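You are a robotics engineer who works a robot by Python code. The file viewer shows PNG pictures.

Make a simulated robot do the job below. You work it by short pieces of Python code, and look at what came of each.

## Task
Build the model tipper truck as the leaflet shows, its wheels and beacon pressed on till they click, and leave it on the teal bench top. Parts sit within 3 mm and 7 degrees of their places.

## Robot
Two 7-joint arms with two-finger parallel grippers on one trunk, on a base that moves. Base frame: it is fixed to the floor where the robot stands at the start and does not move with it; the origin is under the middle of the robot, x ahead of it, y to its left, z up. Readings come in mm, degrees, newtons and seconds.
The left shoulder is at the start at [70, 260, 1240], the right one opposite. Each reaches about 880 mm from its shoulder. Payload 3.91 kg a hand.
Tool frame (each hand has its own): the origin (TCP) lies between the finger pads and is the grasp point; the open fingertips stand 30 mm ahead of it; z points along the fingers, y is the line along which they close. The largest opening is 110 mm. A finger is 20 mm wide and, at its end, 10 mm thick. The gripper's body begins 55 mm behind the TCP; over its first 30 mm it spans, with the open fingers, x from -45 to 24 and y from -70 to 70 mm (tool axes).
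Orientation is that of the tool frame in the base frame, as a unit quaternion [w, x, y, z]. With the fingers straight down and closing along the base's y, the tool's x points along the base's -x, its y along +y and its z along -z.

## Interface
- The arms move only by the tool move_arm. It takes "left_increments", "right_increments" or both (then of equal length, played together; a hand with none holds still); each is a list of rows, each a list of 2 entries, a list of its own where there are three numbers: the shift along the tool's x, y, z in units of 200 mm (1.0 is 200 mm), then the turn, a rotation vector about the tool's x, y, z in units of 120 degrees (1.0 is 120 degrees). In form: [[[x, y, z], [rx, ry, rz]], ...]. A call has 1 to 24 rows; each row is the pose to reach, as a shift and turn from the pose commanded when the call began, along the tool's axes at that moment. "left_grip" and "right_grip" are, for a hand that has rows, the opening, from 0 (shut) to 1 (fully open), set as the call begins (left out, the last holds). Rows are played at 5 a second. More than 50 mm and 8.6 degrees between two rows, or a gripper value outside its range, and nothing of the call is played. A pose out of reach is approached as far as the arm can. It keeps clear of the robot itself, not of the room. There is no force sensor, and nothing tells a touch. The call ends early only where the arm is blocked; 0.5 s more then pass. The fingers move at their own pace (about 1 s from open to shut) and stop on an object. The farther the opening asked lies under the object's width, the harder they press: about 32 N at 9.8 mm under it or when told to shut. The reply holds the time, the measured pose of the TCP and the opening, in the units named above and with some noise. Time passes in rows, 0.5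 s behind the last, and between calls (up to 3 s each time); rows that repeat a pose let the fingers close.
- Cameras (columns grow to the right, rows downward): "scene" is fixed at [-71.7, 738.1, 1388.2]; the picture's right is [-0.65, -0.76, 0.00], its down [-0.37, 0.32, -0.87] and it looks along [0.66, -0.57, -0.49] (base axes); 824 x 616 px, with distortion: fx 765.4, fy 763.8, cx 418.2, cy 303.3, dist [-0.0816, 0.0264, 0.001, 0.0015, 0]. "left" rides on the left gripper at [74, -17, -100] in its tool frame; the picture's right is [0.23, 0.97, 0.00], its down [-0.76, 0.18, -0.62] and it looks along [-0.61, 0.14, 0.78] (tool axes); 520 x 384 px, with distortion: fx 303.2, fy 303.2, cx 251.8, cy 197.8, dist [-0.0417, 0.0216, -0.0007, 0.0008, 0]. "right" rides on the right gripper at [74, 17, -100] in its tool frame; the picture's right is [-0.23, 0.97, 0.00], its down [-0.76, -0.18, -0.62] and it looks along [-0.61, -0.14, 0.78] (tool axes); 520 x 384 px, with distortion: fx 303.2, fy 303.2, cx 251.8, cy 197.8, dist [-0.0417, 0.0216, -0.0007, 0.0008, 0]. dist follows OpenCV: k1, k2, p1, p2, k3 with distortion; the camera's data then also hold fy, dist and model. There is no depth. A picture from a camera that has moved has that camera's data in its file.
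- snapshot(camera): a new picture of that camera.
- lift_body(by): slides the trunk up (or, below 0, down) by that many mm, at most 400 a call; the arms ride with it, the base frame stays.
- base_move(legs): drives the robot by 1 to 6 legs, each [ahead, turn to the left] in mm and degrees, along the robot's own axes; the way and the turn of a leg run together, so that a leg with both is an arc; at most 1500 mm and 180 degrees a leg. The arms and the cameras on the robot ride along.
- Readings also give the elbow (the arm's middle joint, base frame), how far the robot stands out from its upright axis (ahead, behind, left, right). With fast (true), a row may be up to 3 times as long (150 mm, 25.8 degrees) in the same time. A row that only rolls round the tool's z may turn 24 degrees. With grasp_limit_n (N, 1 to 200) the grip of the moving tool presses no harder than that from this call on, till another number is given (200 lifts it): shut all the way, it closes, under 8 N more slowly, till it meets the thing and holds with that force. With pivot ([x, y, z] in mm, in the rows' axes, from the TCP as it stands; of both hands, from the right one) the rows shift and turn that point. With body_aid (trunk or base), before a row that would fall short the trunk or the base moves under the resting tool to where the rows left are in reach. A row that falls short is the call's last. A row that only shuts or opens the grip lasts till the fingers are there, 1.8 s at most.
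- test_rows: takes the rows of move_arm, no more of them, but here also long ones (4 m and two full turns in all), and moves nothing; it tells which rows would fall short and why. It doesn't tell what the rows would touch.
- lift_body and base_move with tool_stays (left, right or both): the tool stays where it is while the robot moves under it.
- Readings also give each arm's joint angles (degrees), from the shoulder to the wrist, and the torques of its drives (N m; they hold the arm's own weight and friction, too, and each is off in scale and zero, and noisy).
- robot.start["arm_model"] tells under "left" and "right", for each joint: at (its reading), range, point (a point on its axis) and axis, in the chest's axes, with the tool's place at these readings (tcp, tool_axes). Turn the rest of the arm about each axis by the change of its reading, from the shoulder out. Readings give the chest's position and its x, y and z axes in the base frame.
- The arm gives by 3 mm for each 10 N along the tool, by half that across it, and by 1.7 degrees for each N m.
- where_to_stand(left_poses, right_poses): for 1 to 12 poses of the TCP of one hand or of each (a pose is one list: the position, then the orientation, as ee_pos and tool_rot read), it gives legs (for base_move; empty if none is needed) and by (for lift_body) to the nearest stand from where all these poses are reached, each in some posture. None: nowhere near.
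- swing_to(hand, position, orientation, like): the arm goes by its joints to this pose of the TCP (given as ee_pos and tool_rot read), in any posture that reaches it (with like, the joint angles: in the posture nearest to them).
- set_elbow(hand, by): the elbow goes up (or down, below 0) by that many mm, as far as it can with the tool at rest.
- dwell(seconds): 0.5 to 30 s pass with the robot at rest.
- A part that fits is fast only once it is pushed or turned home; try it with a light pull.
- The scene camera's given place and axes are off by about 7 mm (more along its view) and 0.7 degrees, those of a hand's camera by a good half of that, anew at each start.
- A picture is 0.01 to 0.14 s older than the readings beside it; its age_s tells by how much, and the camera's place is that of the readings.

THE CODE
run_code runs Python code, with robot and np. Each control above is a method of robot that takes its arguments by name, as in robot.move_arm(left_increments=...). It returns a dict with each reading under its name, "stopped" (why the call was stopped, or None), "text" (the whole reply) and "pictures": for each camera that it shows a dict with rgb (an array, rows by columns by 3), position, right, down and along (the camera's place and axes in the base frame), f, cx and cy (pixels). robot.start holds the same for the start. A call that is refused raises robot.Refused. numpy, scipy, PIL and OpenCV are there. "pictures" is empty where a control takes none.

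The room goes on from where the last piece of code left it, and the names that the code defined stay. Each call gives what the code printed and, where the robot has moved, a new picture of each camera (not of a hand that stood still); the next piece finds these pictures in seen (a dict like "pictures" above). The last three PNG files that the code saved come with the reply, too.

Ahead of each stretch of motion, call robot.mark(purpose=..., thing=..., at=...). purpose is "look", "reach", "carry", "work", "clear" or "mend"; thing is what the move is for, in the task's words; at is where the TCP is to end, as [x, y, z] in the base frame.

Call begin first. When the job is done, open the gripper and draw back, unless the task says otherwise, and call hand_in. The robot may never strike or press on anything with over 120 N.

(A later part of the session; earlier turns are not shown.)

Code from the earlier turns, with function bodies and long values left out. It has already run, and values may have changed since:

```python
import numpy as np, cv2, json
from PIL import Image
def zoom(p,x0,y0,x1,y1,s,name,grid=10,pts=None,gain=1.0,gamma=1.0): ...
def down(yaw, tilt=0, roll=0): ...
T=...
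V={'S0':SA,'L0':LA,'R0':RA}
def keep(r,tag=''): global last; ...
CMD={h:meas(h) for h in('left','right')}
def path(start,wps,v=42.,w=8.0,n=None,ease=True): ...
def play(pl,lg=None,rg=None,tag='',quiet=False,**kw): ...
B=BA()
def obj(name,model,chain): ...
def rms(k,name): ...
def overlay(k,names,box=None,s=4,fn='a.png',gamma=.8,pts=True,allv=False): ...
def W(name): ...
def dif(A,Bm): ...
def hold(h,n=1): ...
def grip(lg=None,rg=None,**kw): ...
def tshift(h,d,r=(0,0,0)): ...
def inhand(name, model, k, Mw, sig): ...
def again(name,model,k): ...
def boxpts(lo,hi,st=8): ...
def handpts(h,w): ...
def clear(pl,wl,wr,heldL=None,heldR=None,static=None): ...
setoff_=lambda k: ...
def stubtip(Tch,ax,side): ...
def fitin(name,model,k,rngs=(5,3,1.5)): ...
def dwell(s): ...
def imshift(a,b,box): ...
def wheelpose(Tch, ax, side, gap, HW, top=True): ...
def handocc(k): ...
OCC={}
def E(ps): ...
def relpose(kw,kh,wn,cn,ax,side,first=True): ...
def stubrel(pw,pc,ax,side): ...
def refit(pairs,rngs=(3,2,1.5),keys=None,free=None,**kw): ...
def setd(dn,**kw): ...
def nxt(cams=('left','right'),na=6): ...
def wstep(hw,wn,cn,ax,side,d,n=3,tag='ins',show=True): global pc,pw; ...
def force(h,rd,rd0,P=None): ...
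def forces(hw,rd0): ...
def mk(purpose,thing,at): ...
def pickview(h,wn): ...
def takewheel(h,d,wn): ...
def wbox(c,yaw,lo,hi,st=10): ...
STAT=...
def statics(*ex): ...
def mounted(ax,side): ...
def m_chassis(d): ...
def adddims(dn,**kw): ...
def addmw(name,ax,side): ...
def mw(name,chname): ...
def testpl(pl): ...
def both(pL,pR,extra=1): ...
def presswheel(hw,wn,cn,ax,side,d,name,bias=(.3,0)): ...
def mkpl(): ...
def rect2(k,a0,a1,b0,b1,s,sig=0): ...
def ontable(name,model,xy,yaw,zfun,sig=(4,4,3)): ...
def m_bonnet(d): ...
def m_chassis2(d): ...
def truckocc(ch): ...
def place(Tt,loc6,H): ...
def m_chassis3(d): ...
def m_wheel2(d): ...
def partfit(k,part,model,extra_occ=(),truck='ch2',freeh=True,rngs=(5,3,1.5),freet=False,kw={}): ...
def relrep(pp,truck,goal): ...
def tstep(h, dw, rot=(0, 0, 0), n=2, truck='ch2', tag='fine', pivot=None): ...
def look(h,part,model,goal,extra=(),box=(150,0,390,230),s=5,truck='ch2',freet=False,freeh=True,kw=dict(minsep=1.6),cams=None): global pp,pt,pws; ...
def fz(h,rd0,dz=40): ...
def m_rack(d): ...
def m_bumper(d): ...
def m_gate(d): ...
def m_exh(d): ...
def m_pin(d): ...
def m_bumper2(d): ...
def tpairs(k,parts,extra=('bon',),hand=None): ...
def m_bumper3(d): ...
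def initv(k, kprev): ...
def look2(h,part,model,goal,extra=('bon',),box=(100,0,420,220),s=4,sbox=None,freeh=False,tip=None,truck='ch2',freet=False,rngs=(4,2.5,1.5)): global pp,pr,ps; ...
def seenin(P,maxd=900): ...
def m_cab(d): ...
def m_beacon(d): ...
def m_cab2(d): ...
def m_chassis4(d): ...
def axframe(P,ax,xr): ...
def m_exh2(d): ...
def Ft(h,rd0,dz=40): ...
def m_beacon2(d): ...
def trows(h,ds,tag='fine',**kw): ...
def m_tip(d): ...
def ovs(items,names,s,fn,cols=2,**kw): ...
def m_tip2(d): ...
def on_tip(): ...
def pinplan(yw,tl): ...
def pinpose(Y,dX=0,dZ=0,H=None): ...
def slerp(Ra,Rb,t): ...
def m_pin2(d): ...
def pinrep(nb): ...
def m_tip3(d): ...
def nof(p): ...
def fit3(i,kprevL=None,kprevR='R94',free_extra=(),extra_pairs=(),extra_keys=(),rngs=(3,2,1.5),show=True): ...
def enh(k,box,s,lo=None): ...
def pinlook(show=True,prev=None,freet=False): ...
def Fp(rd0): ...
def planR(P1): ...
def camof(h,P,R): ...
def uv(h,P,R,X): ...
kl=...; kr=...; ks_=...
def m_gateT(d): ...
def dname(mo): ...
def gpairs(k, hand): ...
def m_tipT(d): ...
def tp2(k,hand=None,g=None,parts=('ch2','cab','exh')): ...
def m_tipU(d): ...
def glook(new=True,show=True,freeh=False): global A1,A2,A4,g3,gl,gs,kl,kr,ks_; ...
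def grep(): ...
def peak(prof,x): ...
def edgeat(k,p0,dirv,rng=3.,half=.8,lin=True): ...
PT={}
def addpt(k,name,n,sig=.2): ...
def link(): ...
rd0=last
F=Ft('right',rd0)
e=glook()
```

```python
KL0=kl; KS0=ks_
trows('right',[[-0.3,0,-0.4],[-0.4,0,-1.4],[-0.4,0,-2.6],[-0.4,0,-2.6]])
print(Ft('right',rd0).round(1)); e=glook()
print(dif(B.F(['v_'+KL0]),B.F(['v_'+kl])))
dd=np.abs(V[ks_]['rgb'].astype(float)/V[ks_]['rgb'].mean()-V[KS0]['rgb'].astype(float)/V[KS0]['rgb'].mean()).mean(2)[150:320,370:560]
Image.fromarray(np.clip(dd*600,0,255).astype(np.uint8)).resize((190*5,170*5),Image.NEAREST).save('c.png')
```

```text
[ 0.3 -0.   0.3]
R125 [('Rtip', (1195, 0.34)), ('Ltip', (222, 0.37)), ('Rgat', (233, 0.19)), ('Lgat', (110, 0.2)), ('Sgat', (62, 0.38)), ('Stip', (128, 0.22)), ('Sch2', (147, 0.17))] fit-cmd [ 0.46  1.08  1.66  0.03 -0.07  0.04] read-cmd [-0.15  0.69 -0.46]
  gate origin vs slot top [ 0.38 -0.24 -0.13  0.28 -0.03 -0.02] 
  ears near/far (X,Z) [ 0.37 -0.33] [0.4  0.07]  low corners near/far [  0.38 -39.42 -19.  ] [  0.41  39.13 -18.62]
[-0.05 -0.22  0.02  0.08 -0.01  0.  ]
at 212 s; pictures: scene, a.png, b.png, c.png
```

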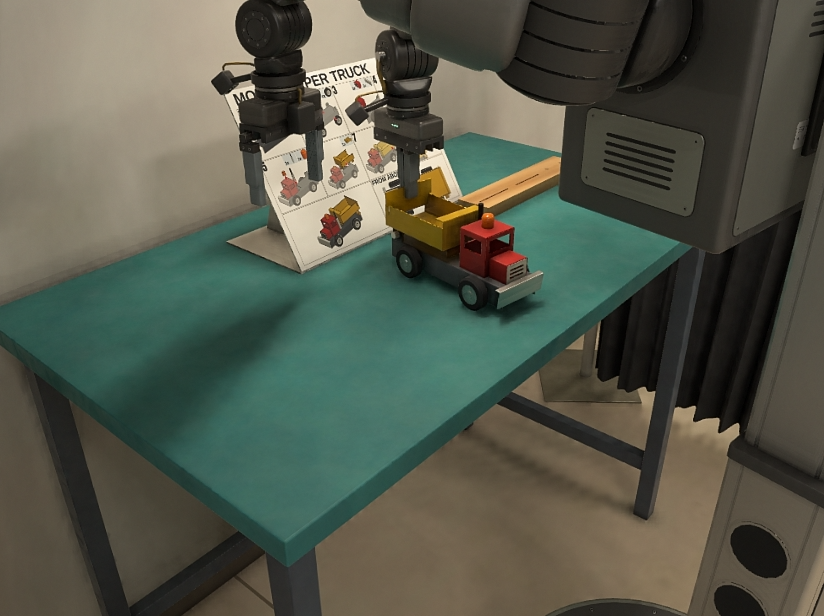

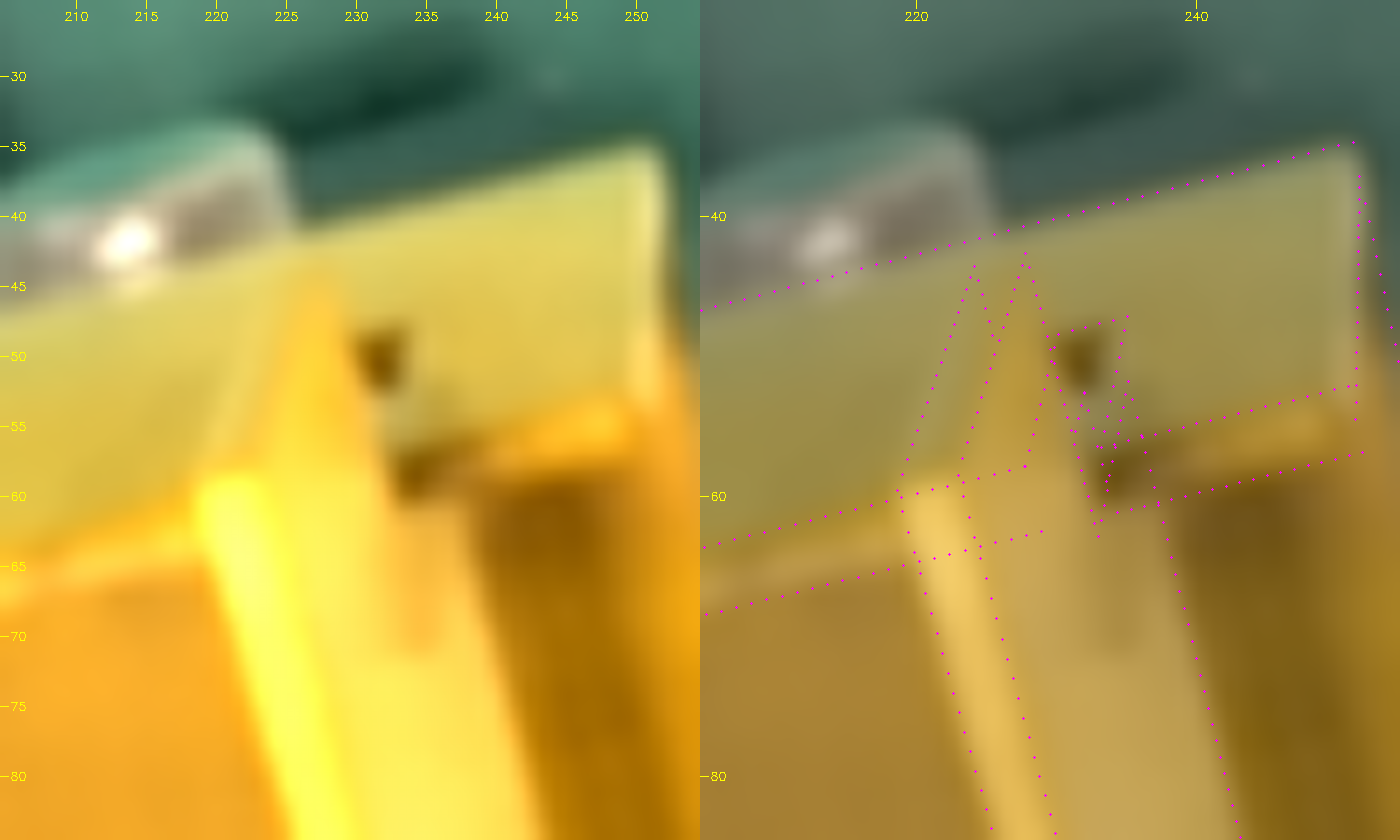

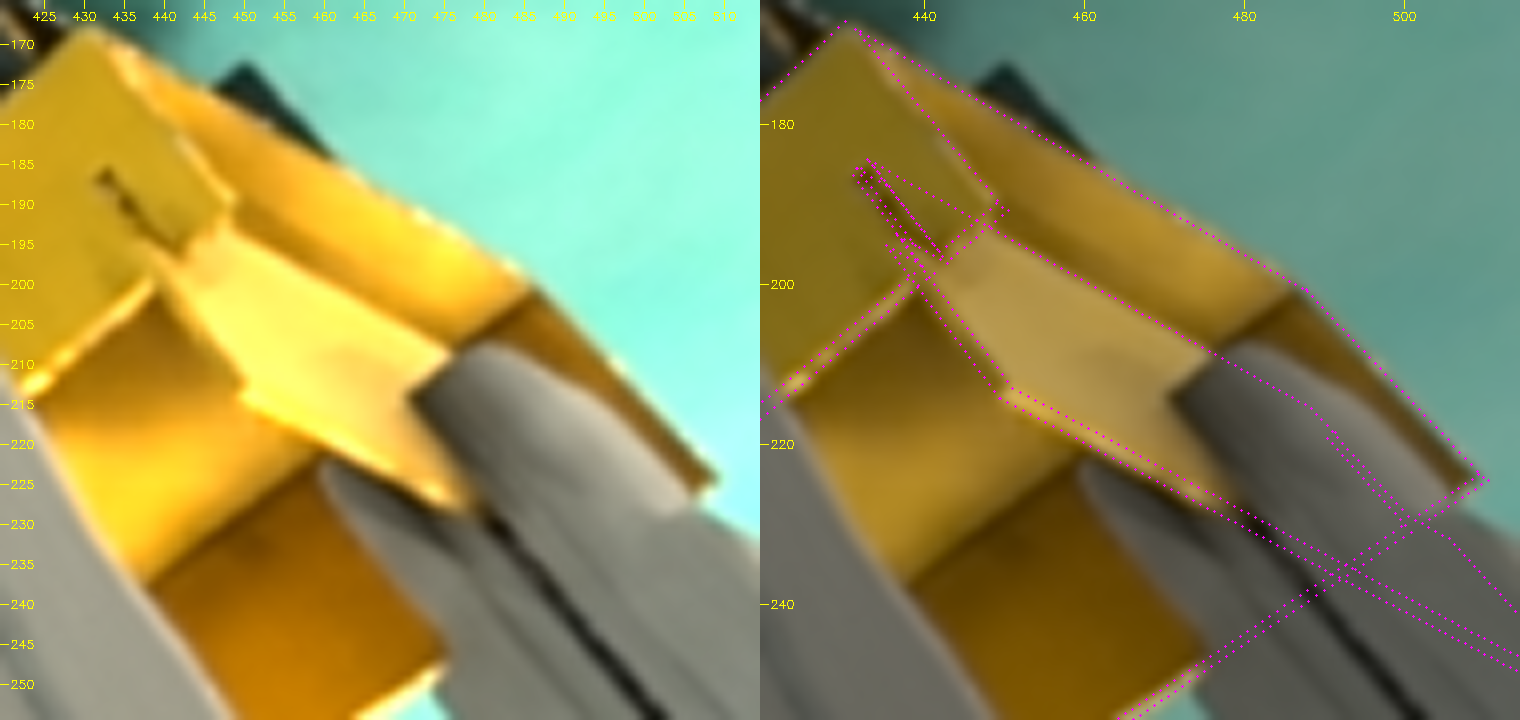

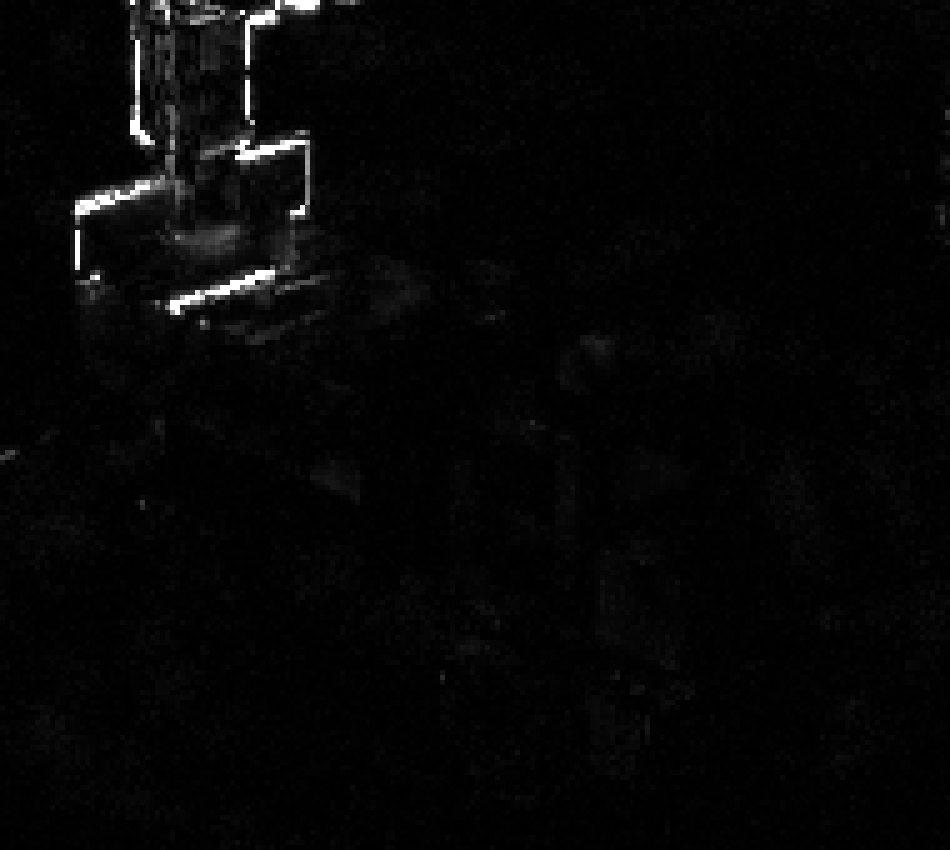

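```python
def sdiff(k0,k1,fn='c.png'):
    a,b=[V[k]['rgb'].astype(float) for k in(k0,k1)]
    dd=np.abs(b/b.mean()-a/a.mean()).mean(2)[150:320,370:560]
    Image.fromarray(np.clip(dd*600,0,255).astype(np.uint8)).resize((190*5,170*5),Image.NEAREST).save(fn)
trows('right',[[-0.1,0.1,-1.2],[-0.15,0.15,-2.4],[-0.15,0.15,-2.4]])
print(Ft('right',rd0).round(1)); e=glook(); sdiff(KS0,ks_)
```

```text
[0.3 0.  0.3]
R126 [('Rtip', (1188, 0.35)), ('Ltip', (221, 0.4)), ('Rgat', (240, 0.2)), ('Lgat', (108, 0.21)), ('Sgat', (61, 0.37)), ('Stip', (126, 0.22)), ('Sch2', (146, 0.15))] fit-cmd [ 0.82  1.37  1.36  0.01  0.01 -0.02] read-cmd [-0.51  0.45 -0.96]
  gate origin vs slot top [-0.07 -0.36 -2.84  0.29 -0.11 -0.08] 
  ears near/far (X,Z) [-0.13 -3.05] [-0.01 -2.63]  low corners near/far [ -0.09 -39.54 -21.72] [  0.02  39.01 -21.31]
at 212 s; pictures: scene, a.png, b.png, c.png
```

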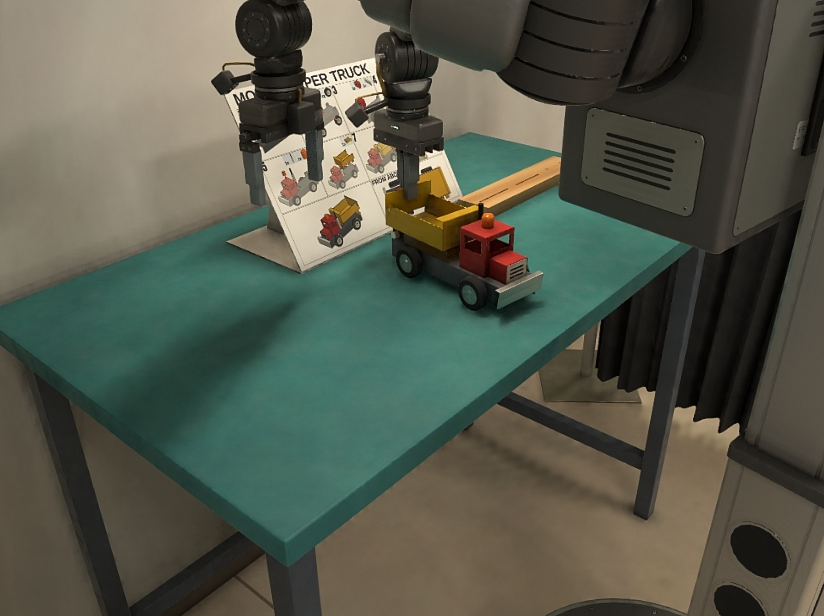

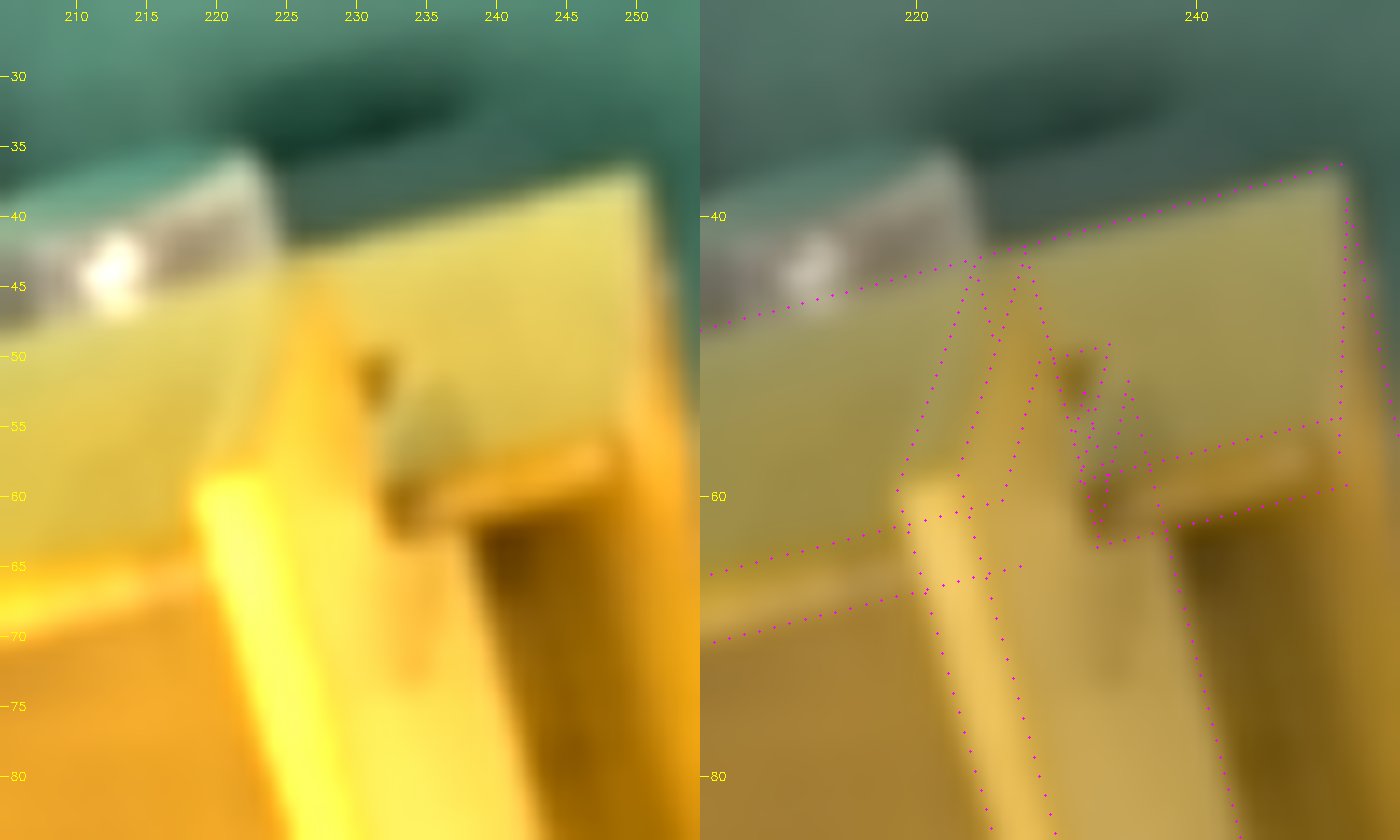

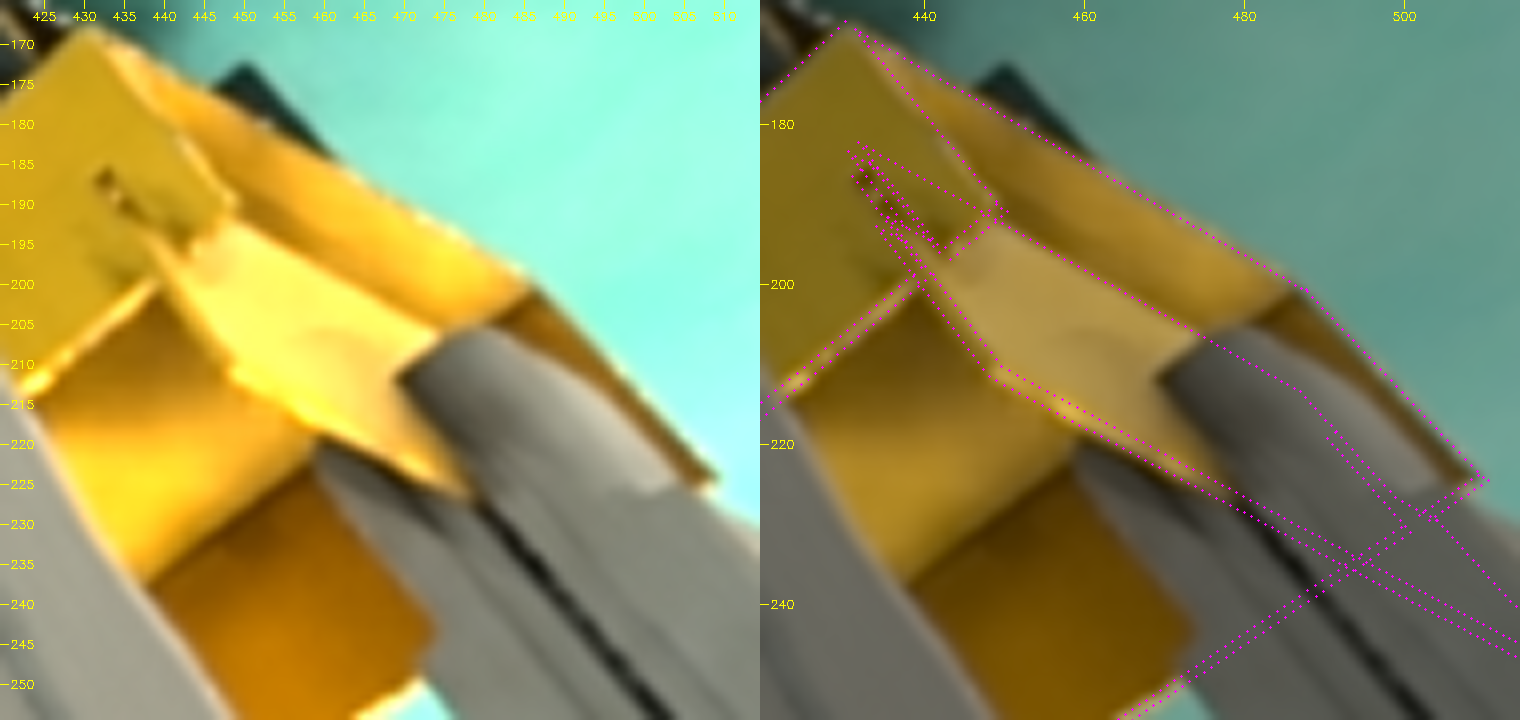

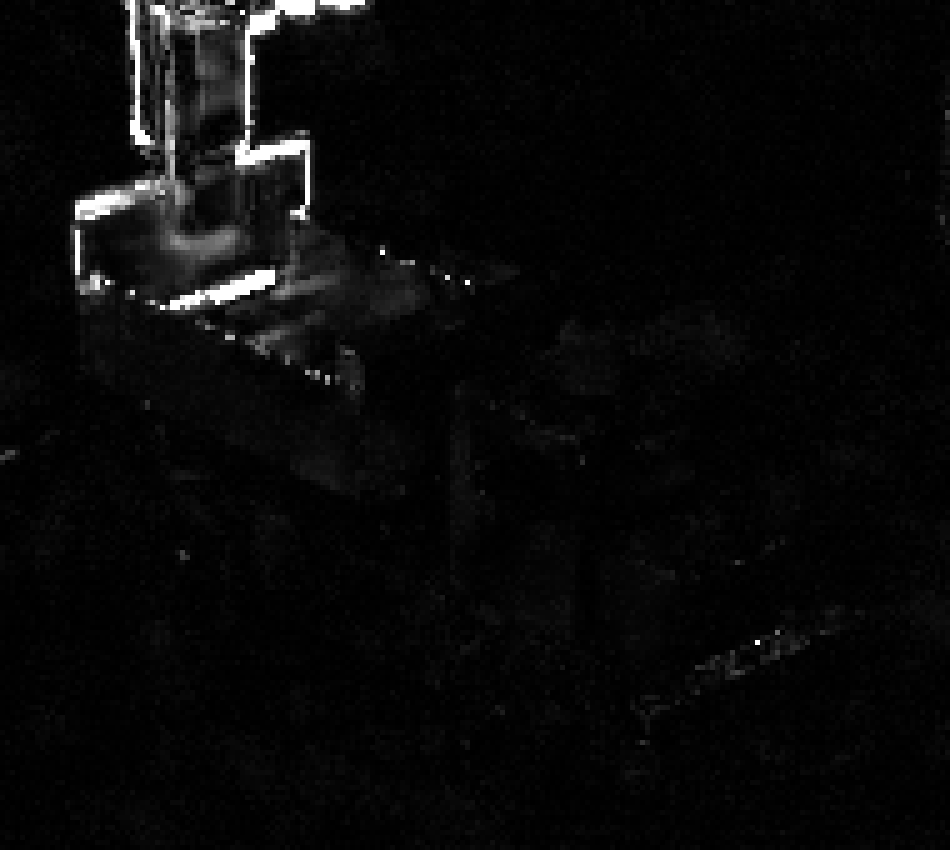

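```python
trows('right',[[0.05,0.1,-3],[0.1,0.2,-7],[0.1,0.25,-11],[0.1,0.25,-11]])
print(Ft('right',rd0).round(1)); e=glook(); sdiff(KS0,ks_)
```

```text
[ 0.7  0.5 -0.1]
R127 [('Rtip', (1208, 0.29)), ('Ltip', (191, 0.37)), ('Rgat', (171, 0.21)), ('Lgat', (79, 0.4)), ('Sgat', (37, 0.6)), ('Stip', (117, 0.2)), ('Sch2', (146, 0.16))] fit-cmd [ 0.43  0.78  0.34 -0.02 -0.05  0.18] read-cmd [ 0.57  0.75 -1.67]
  gate origin vs slot top [  0.36   0.51 -14.86   0.33  -0.05   0.12] 
  ears near/far (X,Z) [  0.44 -15.09] [  0.27 -14.62]  low corners near/far [  0.45 -38.65 -33.76] [  0.29  39.89 -33.31]
at 213 s; pictures: scene, right, a.png, b.png, c.png
```

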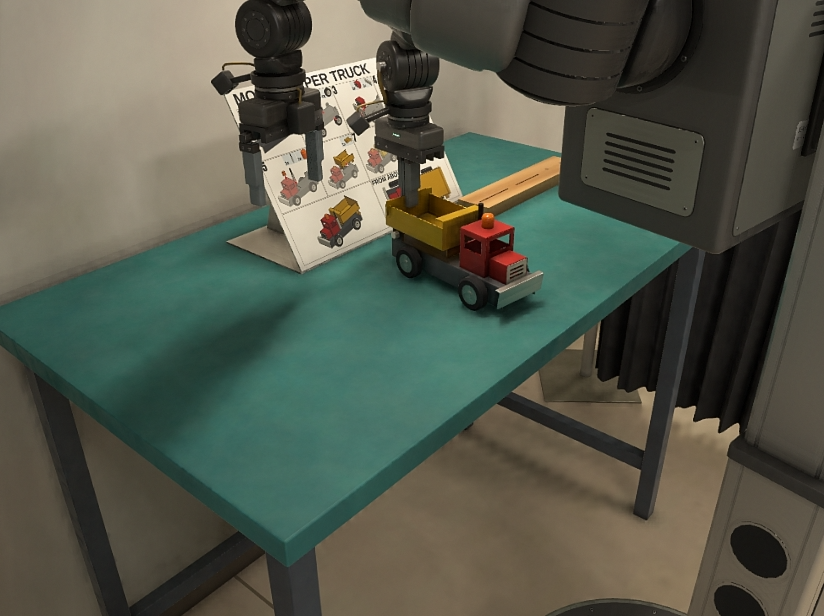

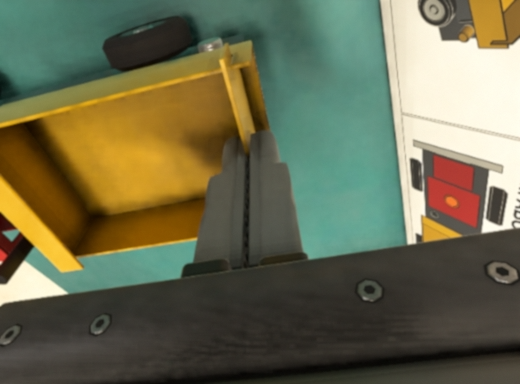

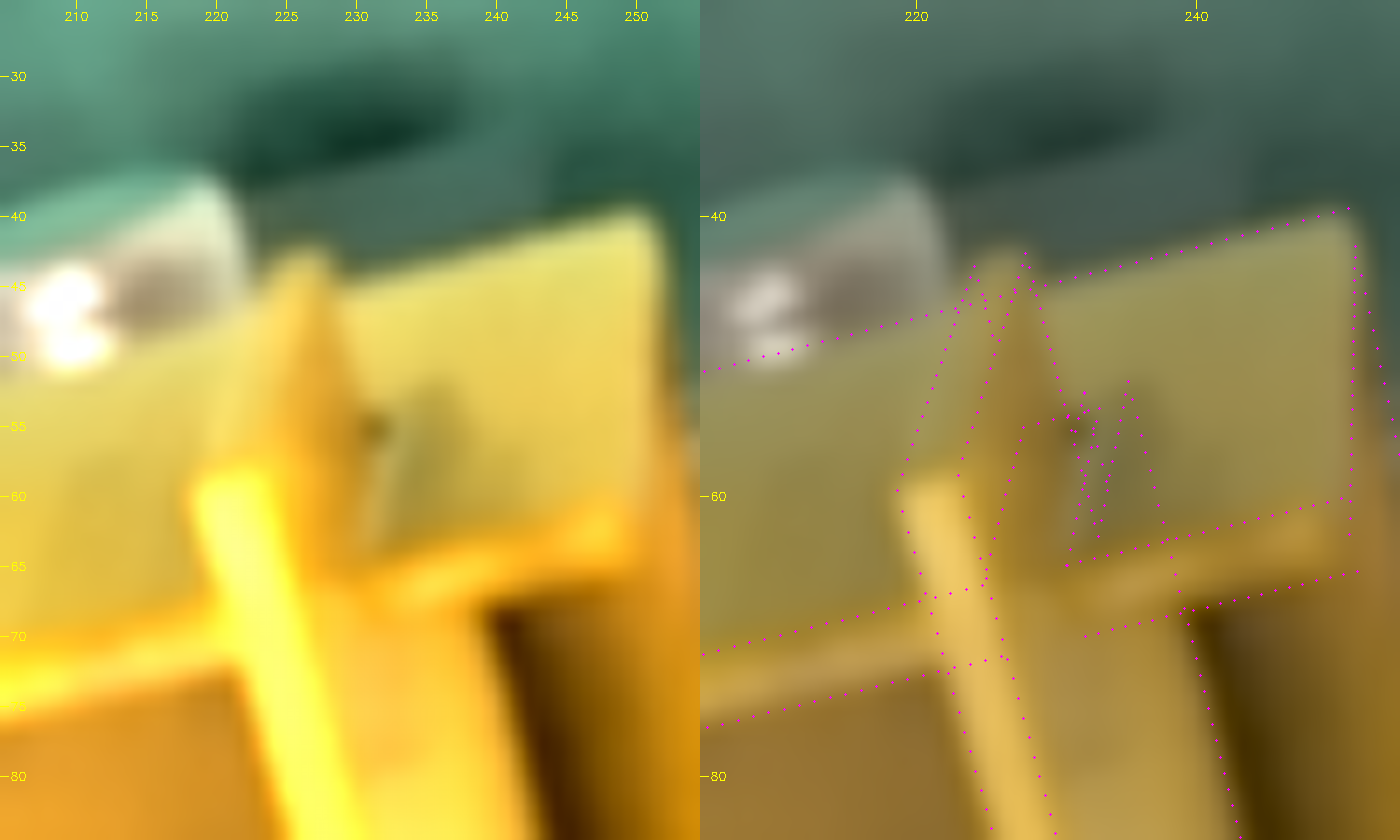

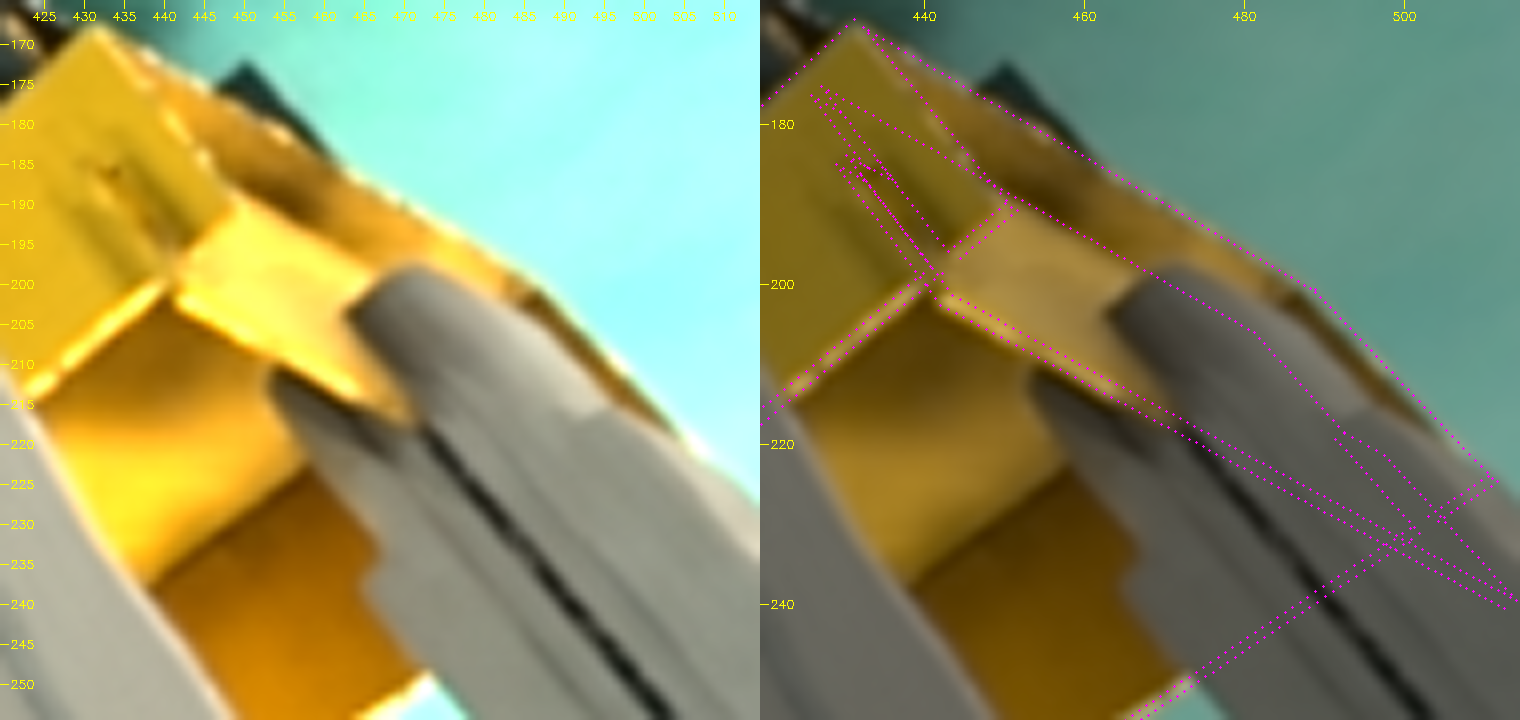

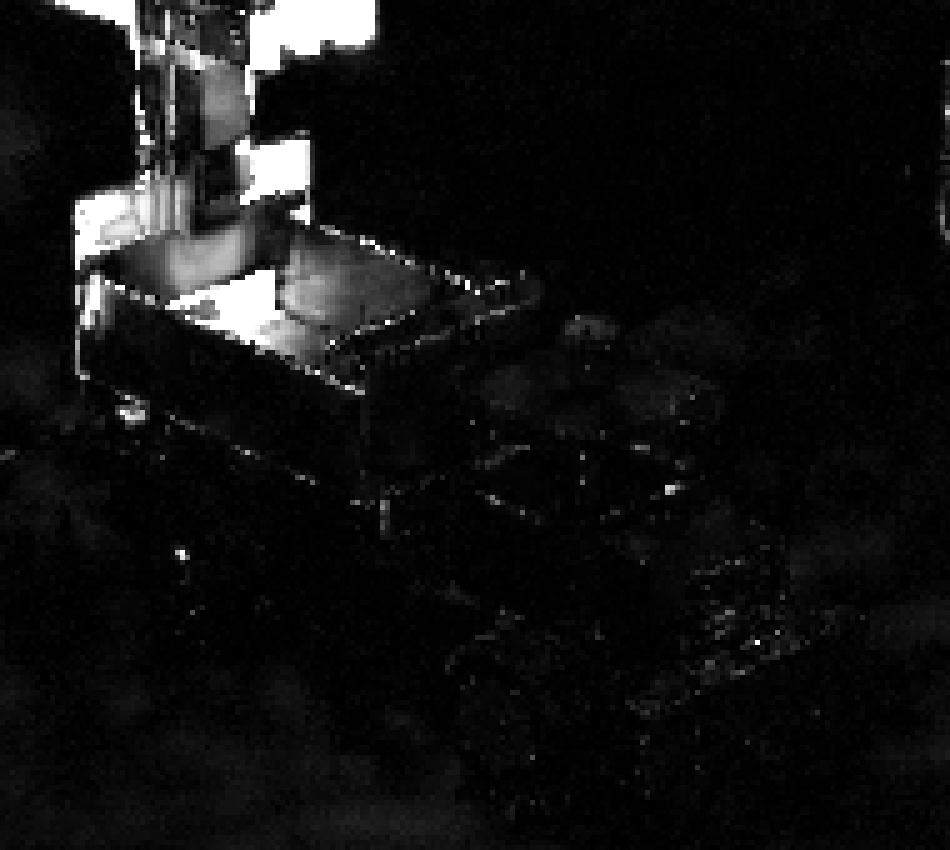

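```python
KH=kr; KSH=ks_
PRp=np.array([740,-220,1080.])
mk('clear','tailgate',PRp)
play({'right':hold('right',1)},rg=26,tag='open')
i=nxt(('right','left','scene'),12); kr2,kl2,ks2='R%d'%i,'L%d'%i,'S%d'%i; initv(kr2,KH)
Image.fromarray(np.hstack([enh(KH,(200,25,300,270),4),enh(kr2,(200,25,300,270),4)])).save('a.png')
Image.fromarray(np.hstack([enh(KSH,(375,170,465,250),8),enh(ks2,(375,170,465,250),8)])).save('b.png')
```

```text
right pos [782.1   0.3 981.5] err(tool) [0.75 0.88 1.86] rot [ 0.02  0.02 -0.12] grip 26.4 q [94.9, -6.5, -116.0, 68.7, -67.0, 14.2, -103.3]
t 214.1 stopped None chest [222.9, -0.4, 1310.5]
at 214 s; pictures: scene, right, a.png, b.png
```

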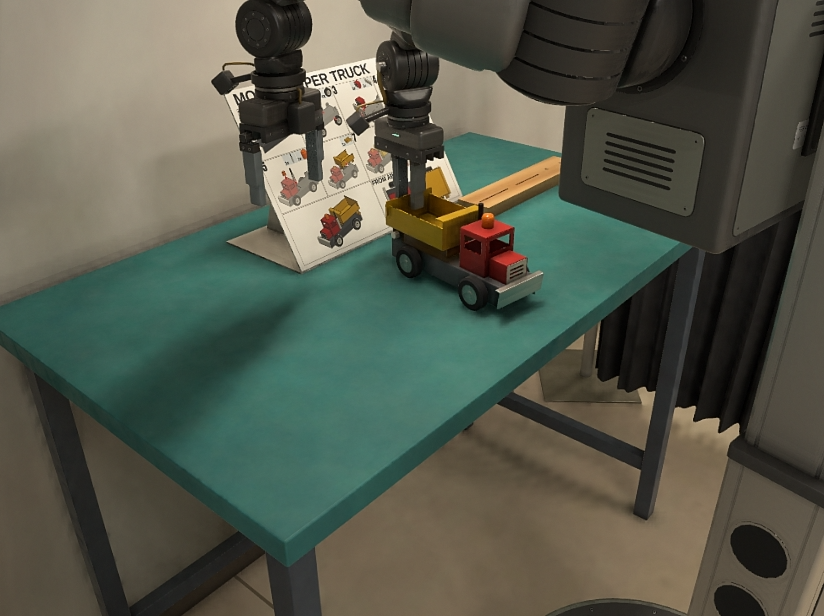

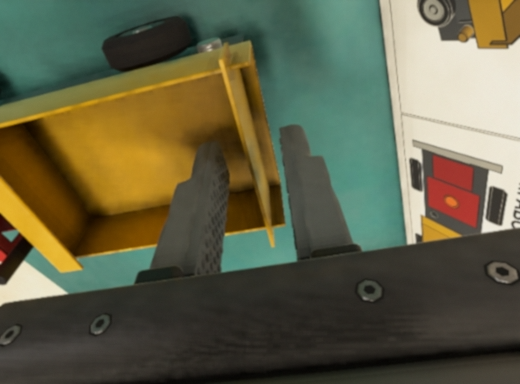

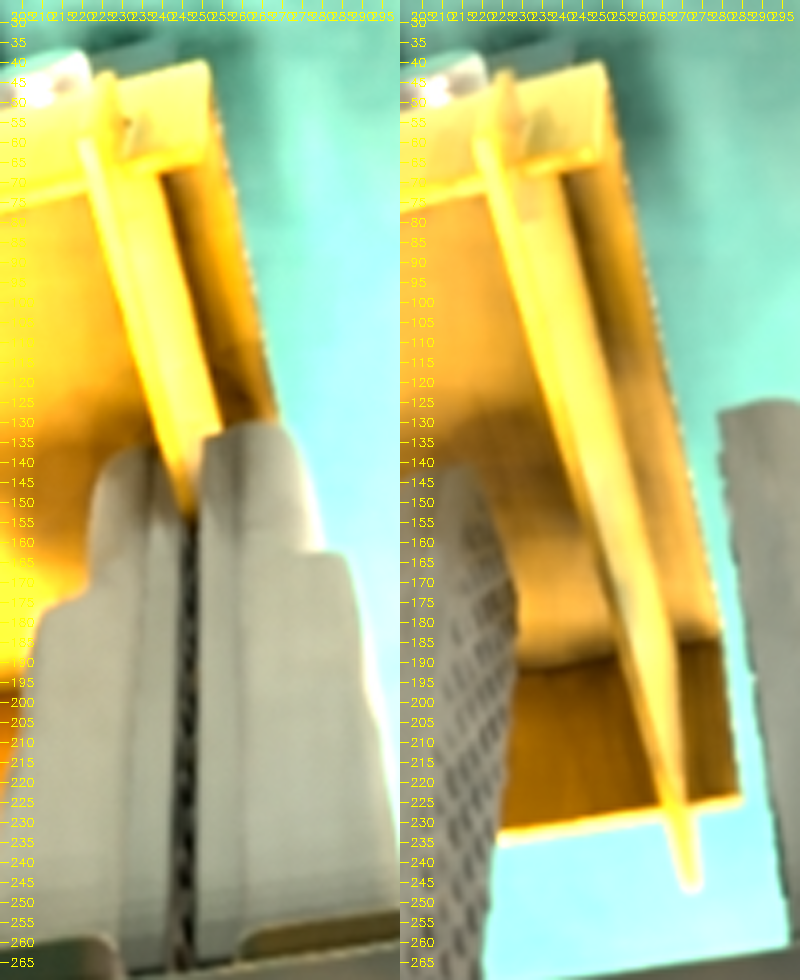

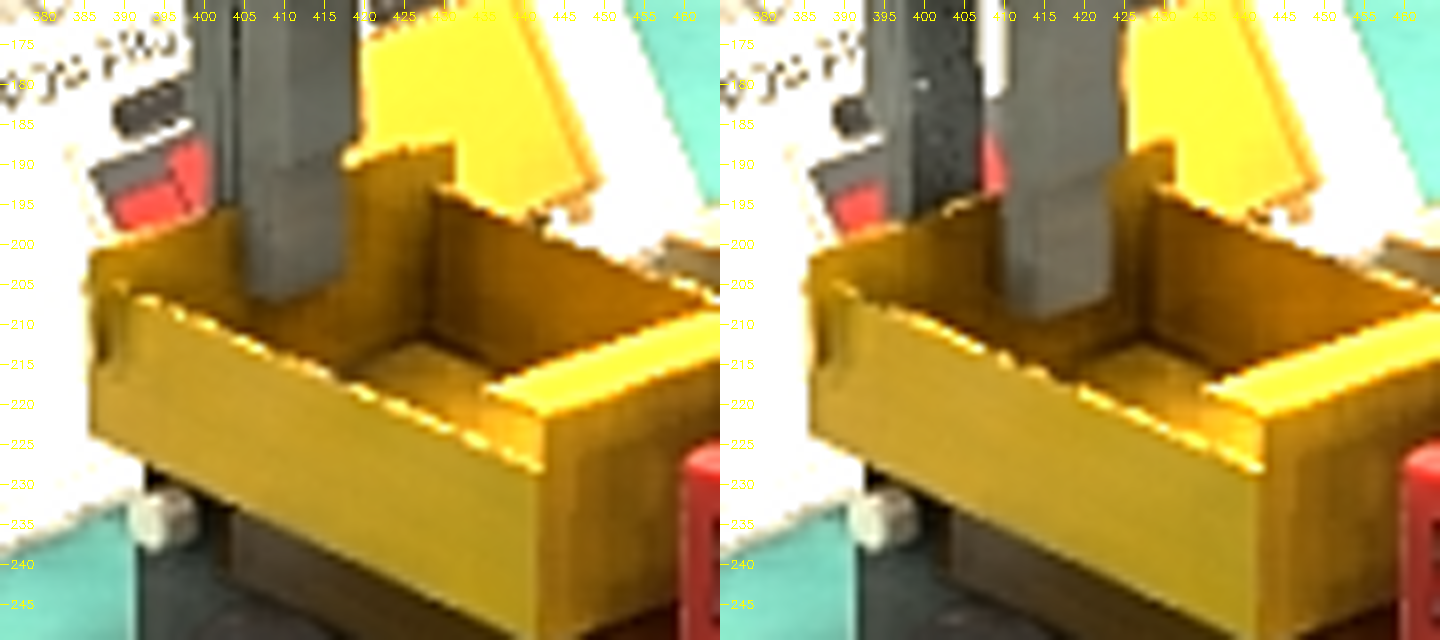

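```python
d=B.d('d_tipT')
B.frame('gateF',T([d['gx'],0,d['zs']-16],np.eye(3)),[.5,1,1.5,1,2,1]); obj('gateS','gateT',['ch2','tipF','gateF'])
for k in(kr2,kl2): B.sg['v_'+k][:]=[2,2,2,.12,.12,.12]
initv(kl2,kl)
Q=[(kr2,'tipT'),(kl2,'tipT')]; OCC[Q[0]]=['gateS']; OCC[Q[1]]=['gateS',handocc(kr2)]
refit(Q,(2,1.3),keys=E(Q),free=['v_'+kr2,'v_'+kl2],minsep=1.2,step=1.2)
Gq=[(kr2,'gateS'),(kl2,'gateS')]; OCC[Gq[0]]=['tipT']; OCC[Gq[1]]=['tipT',handocc(kr2)]
PT[kr2,'nt']=edgeat(kr2,(220.3,57.5),(.27,1),2.5); PT[kr2,'ft']=edgeat(kr2,(272.5,247.3),(.27,1),2.5); ky=[addpt(kr2,'gateS',n) for n in('nt','ft')]
refit(Gq,(2,1.3),keys=E(Gq)+ky,free=['gateF'],minsep=1.0,step=1.)
print([(p,rms(*p)) for p in Q+Gq]); print('gate vs seat',B.x['gateF'])
overlay(kr2,['gateS','tipT'],(190,25,310,270),5,'a.png',pts=False)
pts=ap(W('ch2'),[[-237.5,-47,64],[-237.5,47,64],[-226,50,10],[-186,52,-21],[-48,52,-21],[10,50,-20],[10,-50,-20],[-67,0,82]])
for P,yaw in [((760,-150,1120),200),((740,-130,1130),180),((740,-170,1110),160),((780,-120,1130),185)]:
    print(P,yaw,uv('right',np.array(P,float),down(yaw),pts).astype(int).tolist())
```

```text
[(('R128', 'tipT'), (1056, 0.29)), (('L128', 'tipT'), (174, 0.41)), (('R128', 'gateS'), (413, 0.27)), (('L128', 'gateS'), (132, 0.56))]
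gate vs seat [-0.11 -0.02  0.73 -0.62  0.32  0.14]
(760, -150, 1120) 200 [[-20, 14, 318], [116, 31, 272], [143, 35, 324], [158, 71, 362], [166, 178, 423], [167, 211, 459], [96, 204, 489], [91, 215, 352]]
(740, -130, 1130) 180 [[33, 75, 326], [137, 46, 280], [163, 45, 331], [186, 77, 367], [223, 177, 421], [233, 209, 454], [170, 220, 486], [165, 226, 349]]
(740, -170, 1110) 160 [[38, 173, 354], [104, 122, 292], [136, 107, 337], [171, 123, 369], [240, 201, 419], [261, 227, 451], [209, 252, 496], [191, 267, 362]]
(780, -120, 1130) 185 [[63, 101, 324], [167, 86, 283], [185, 79, 335], [201, 105, 375], [225, 197, 441], [231, 226, 478], [170, 232, 504], [172, 244, 368]]
at 214 s; pictures: a.png
```

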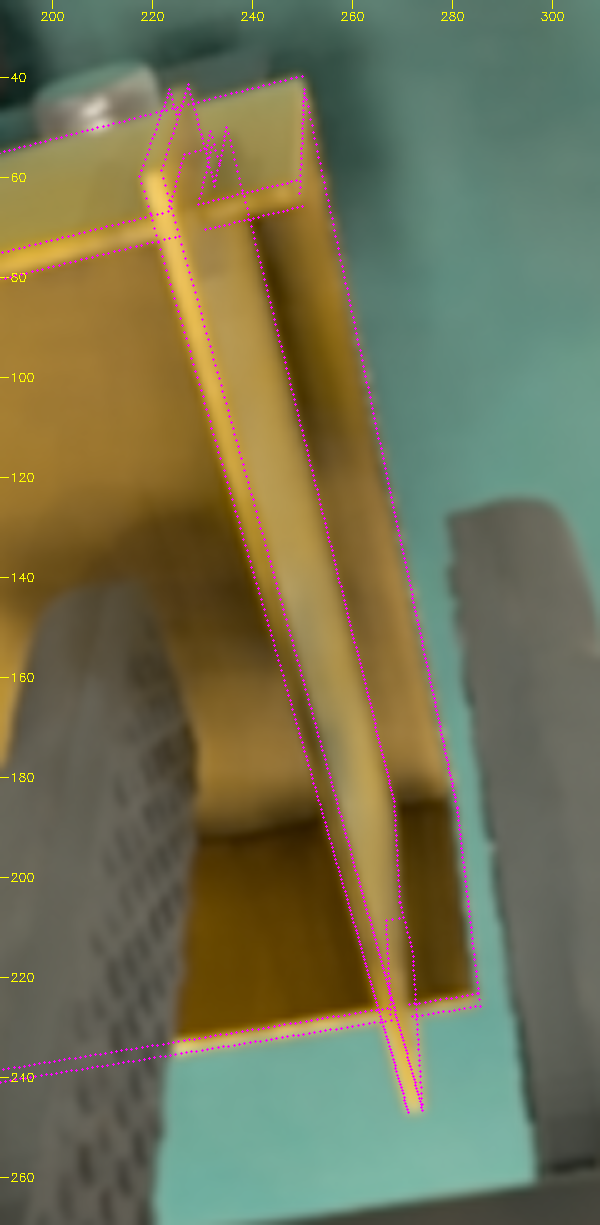

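```python
P,R=CMD['right']; PRp=np.array([765,-130,1130.]); RRp=down(180)
print(uv('right',PRp,RRp,pts).astype(int).tolist())
p1=path((P,R),[(P+[0,0,42],R)],v=21,n=2,ease=False)
p2=path(p1[-1],[(P+[0,-15,85],slerp(R,RRp,.12),20),(PRp,RRp)],v=32,w=8)
pl={'right':p1+p2+[p2[-1]]}
STAT['gate']=ap(W('gateS'),boxpts([-.6,-47,-18],[.6,47,24],4))
clear(pl,104,100,static=statics())
if testpl(pl):
    mk('clear','tailgate',PRp)
    play(pl,rg=100,tag='final')
    i=nxt(('right','left','scene'),12); kr,kl,ks_='R%d'%i,'L%d'%i,'S%d'%i
    Image.fromarray(zoom(V[ks_],360,165,570,325,6,None,20)).save('a.png')
    Image.fromarray(zoom(V[kr],0,0,330,280,4,None,20,gamma=.8)).save('b.png')
    Image.fromarray(zoom(V[kl],260,120,520,300,5,None,20,gamma=.8)).save('c.png')
```

```text
[[52, 104, 330], [151, 78, 284], [173, 72, 336], [194, 99, 374], [228, 191, 435], [237, 221, 470], [177, 232, 500], [174, 241, 364]]
LR gap / height L / height R / static L,R
[[ 43  43  50  64  82 100 120 134 143 151 161 173 186 198 203 203]
 [170 170 170 170 170 170 170 170 170 170 170 170 170 170 170 170]
 [114 135 150 173 184 190 196 202 208 214 219 225 231 237 240 240]
 [116 116 116 116 116 116 116 116 116 116 116 116 116 116 116 116]
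 [ 13  34  50  72  83  89  95  99 103 108 112 117 122 129 132 132]]
16 rows: every row is in reach
right pos [ 764.5 -129.7 1130.2] err(tool) [-0.5 -0.3 -0.2] rot [-0.11 -0.23 -0.  ] grip 100.1 q [113.6, 14.4, -112.7, 94.1, -72.1, 21.7, -11.7]
t 217.8 stopped None chest [222.9, 0.6, 1309.0]
at 218 s; pictures: scene, right, a.png, b.png, c.png
```

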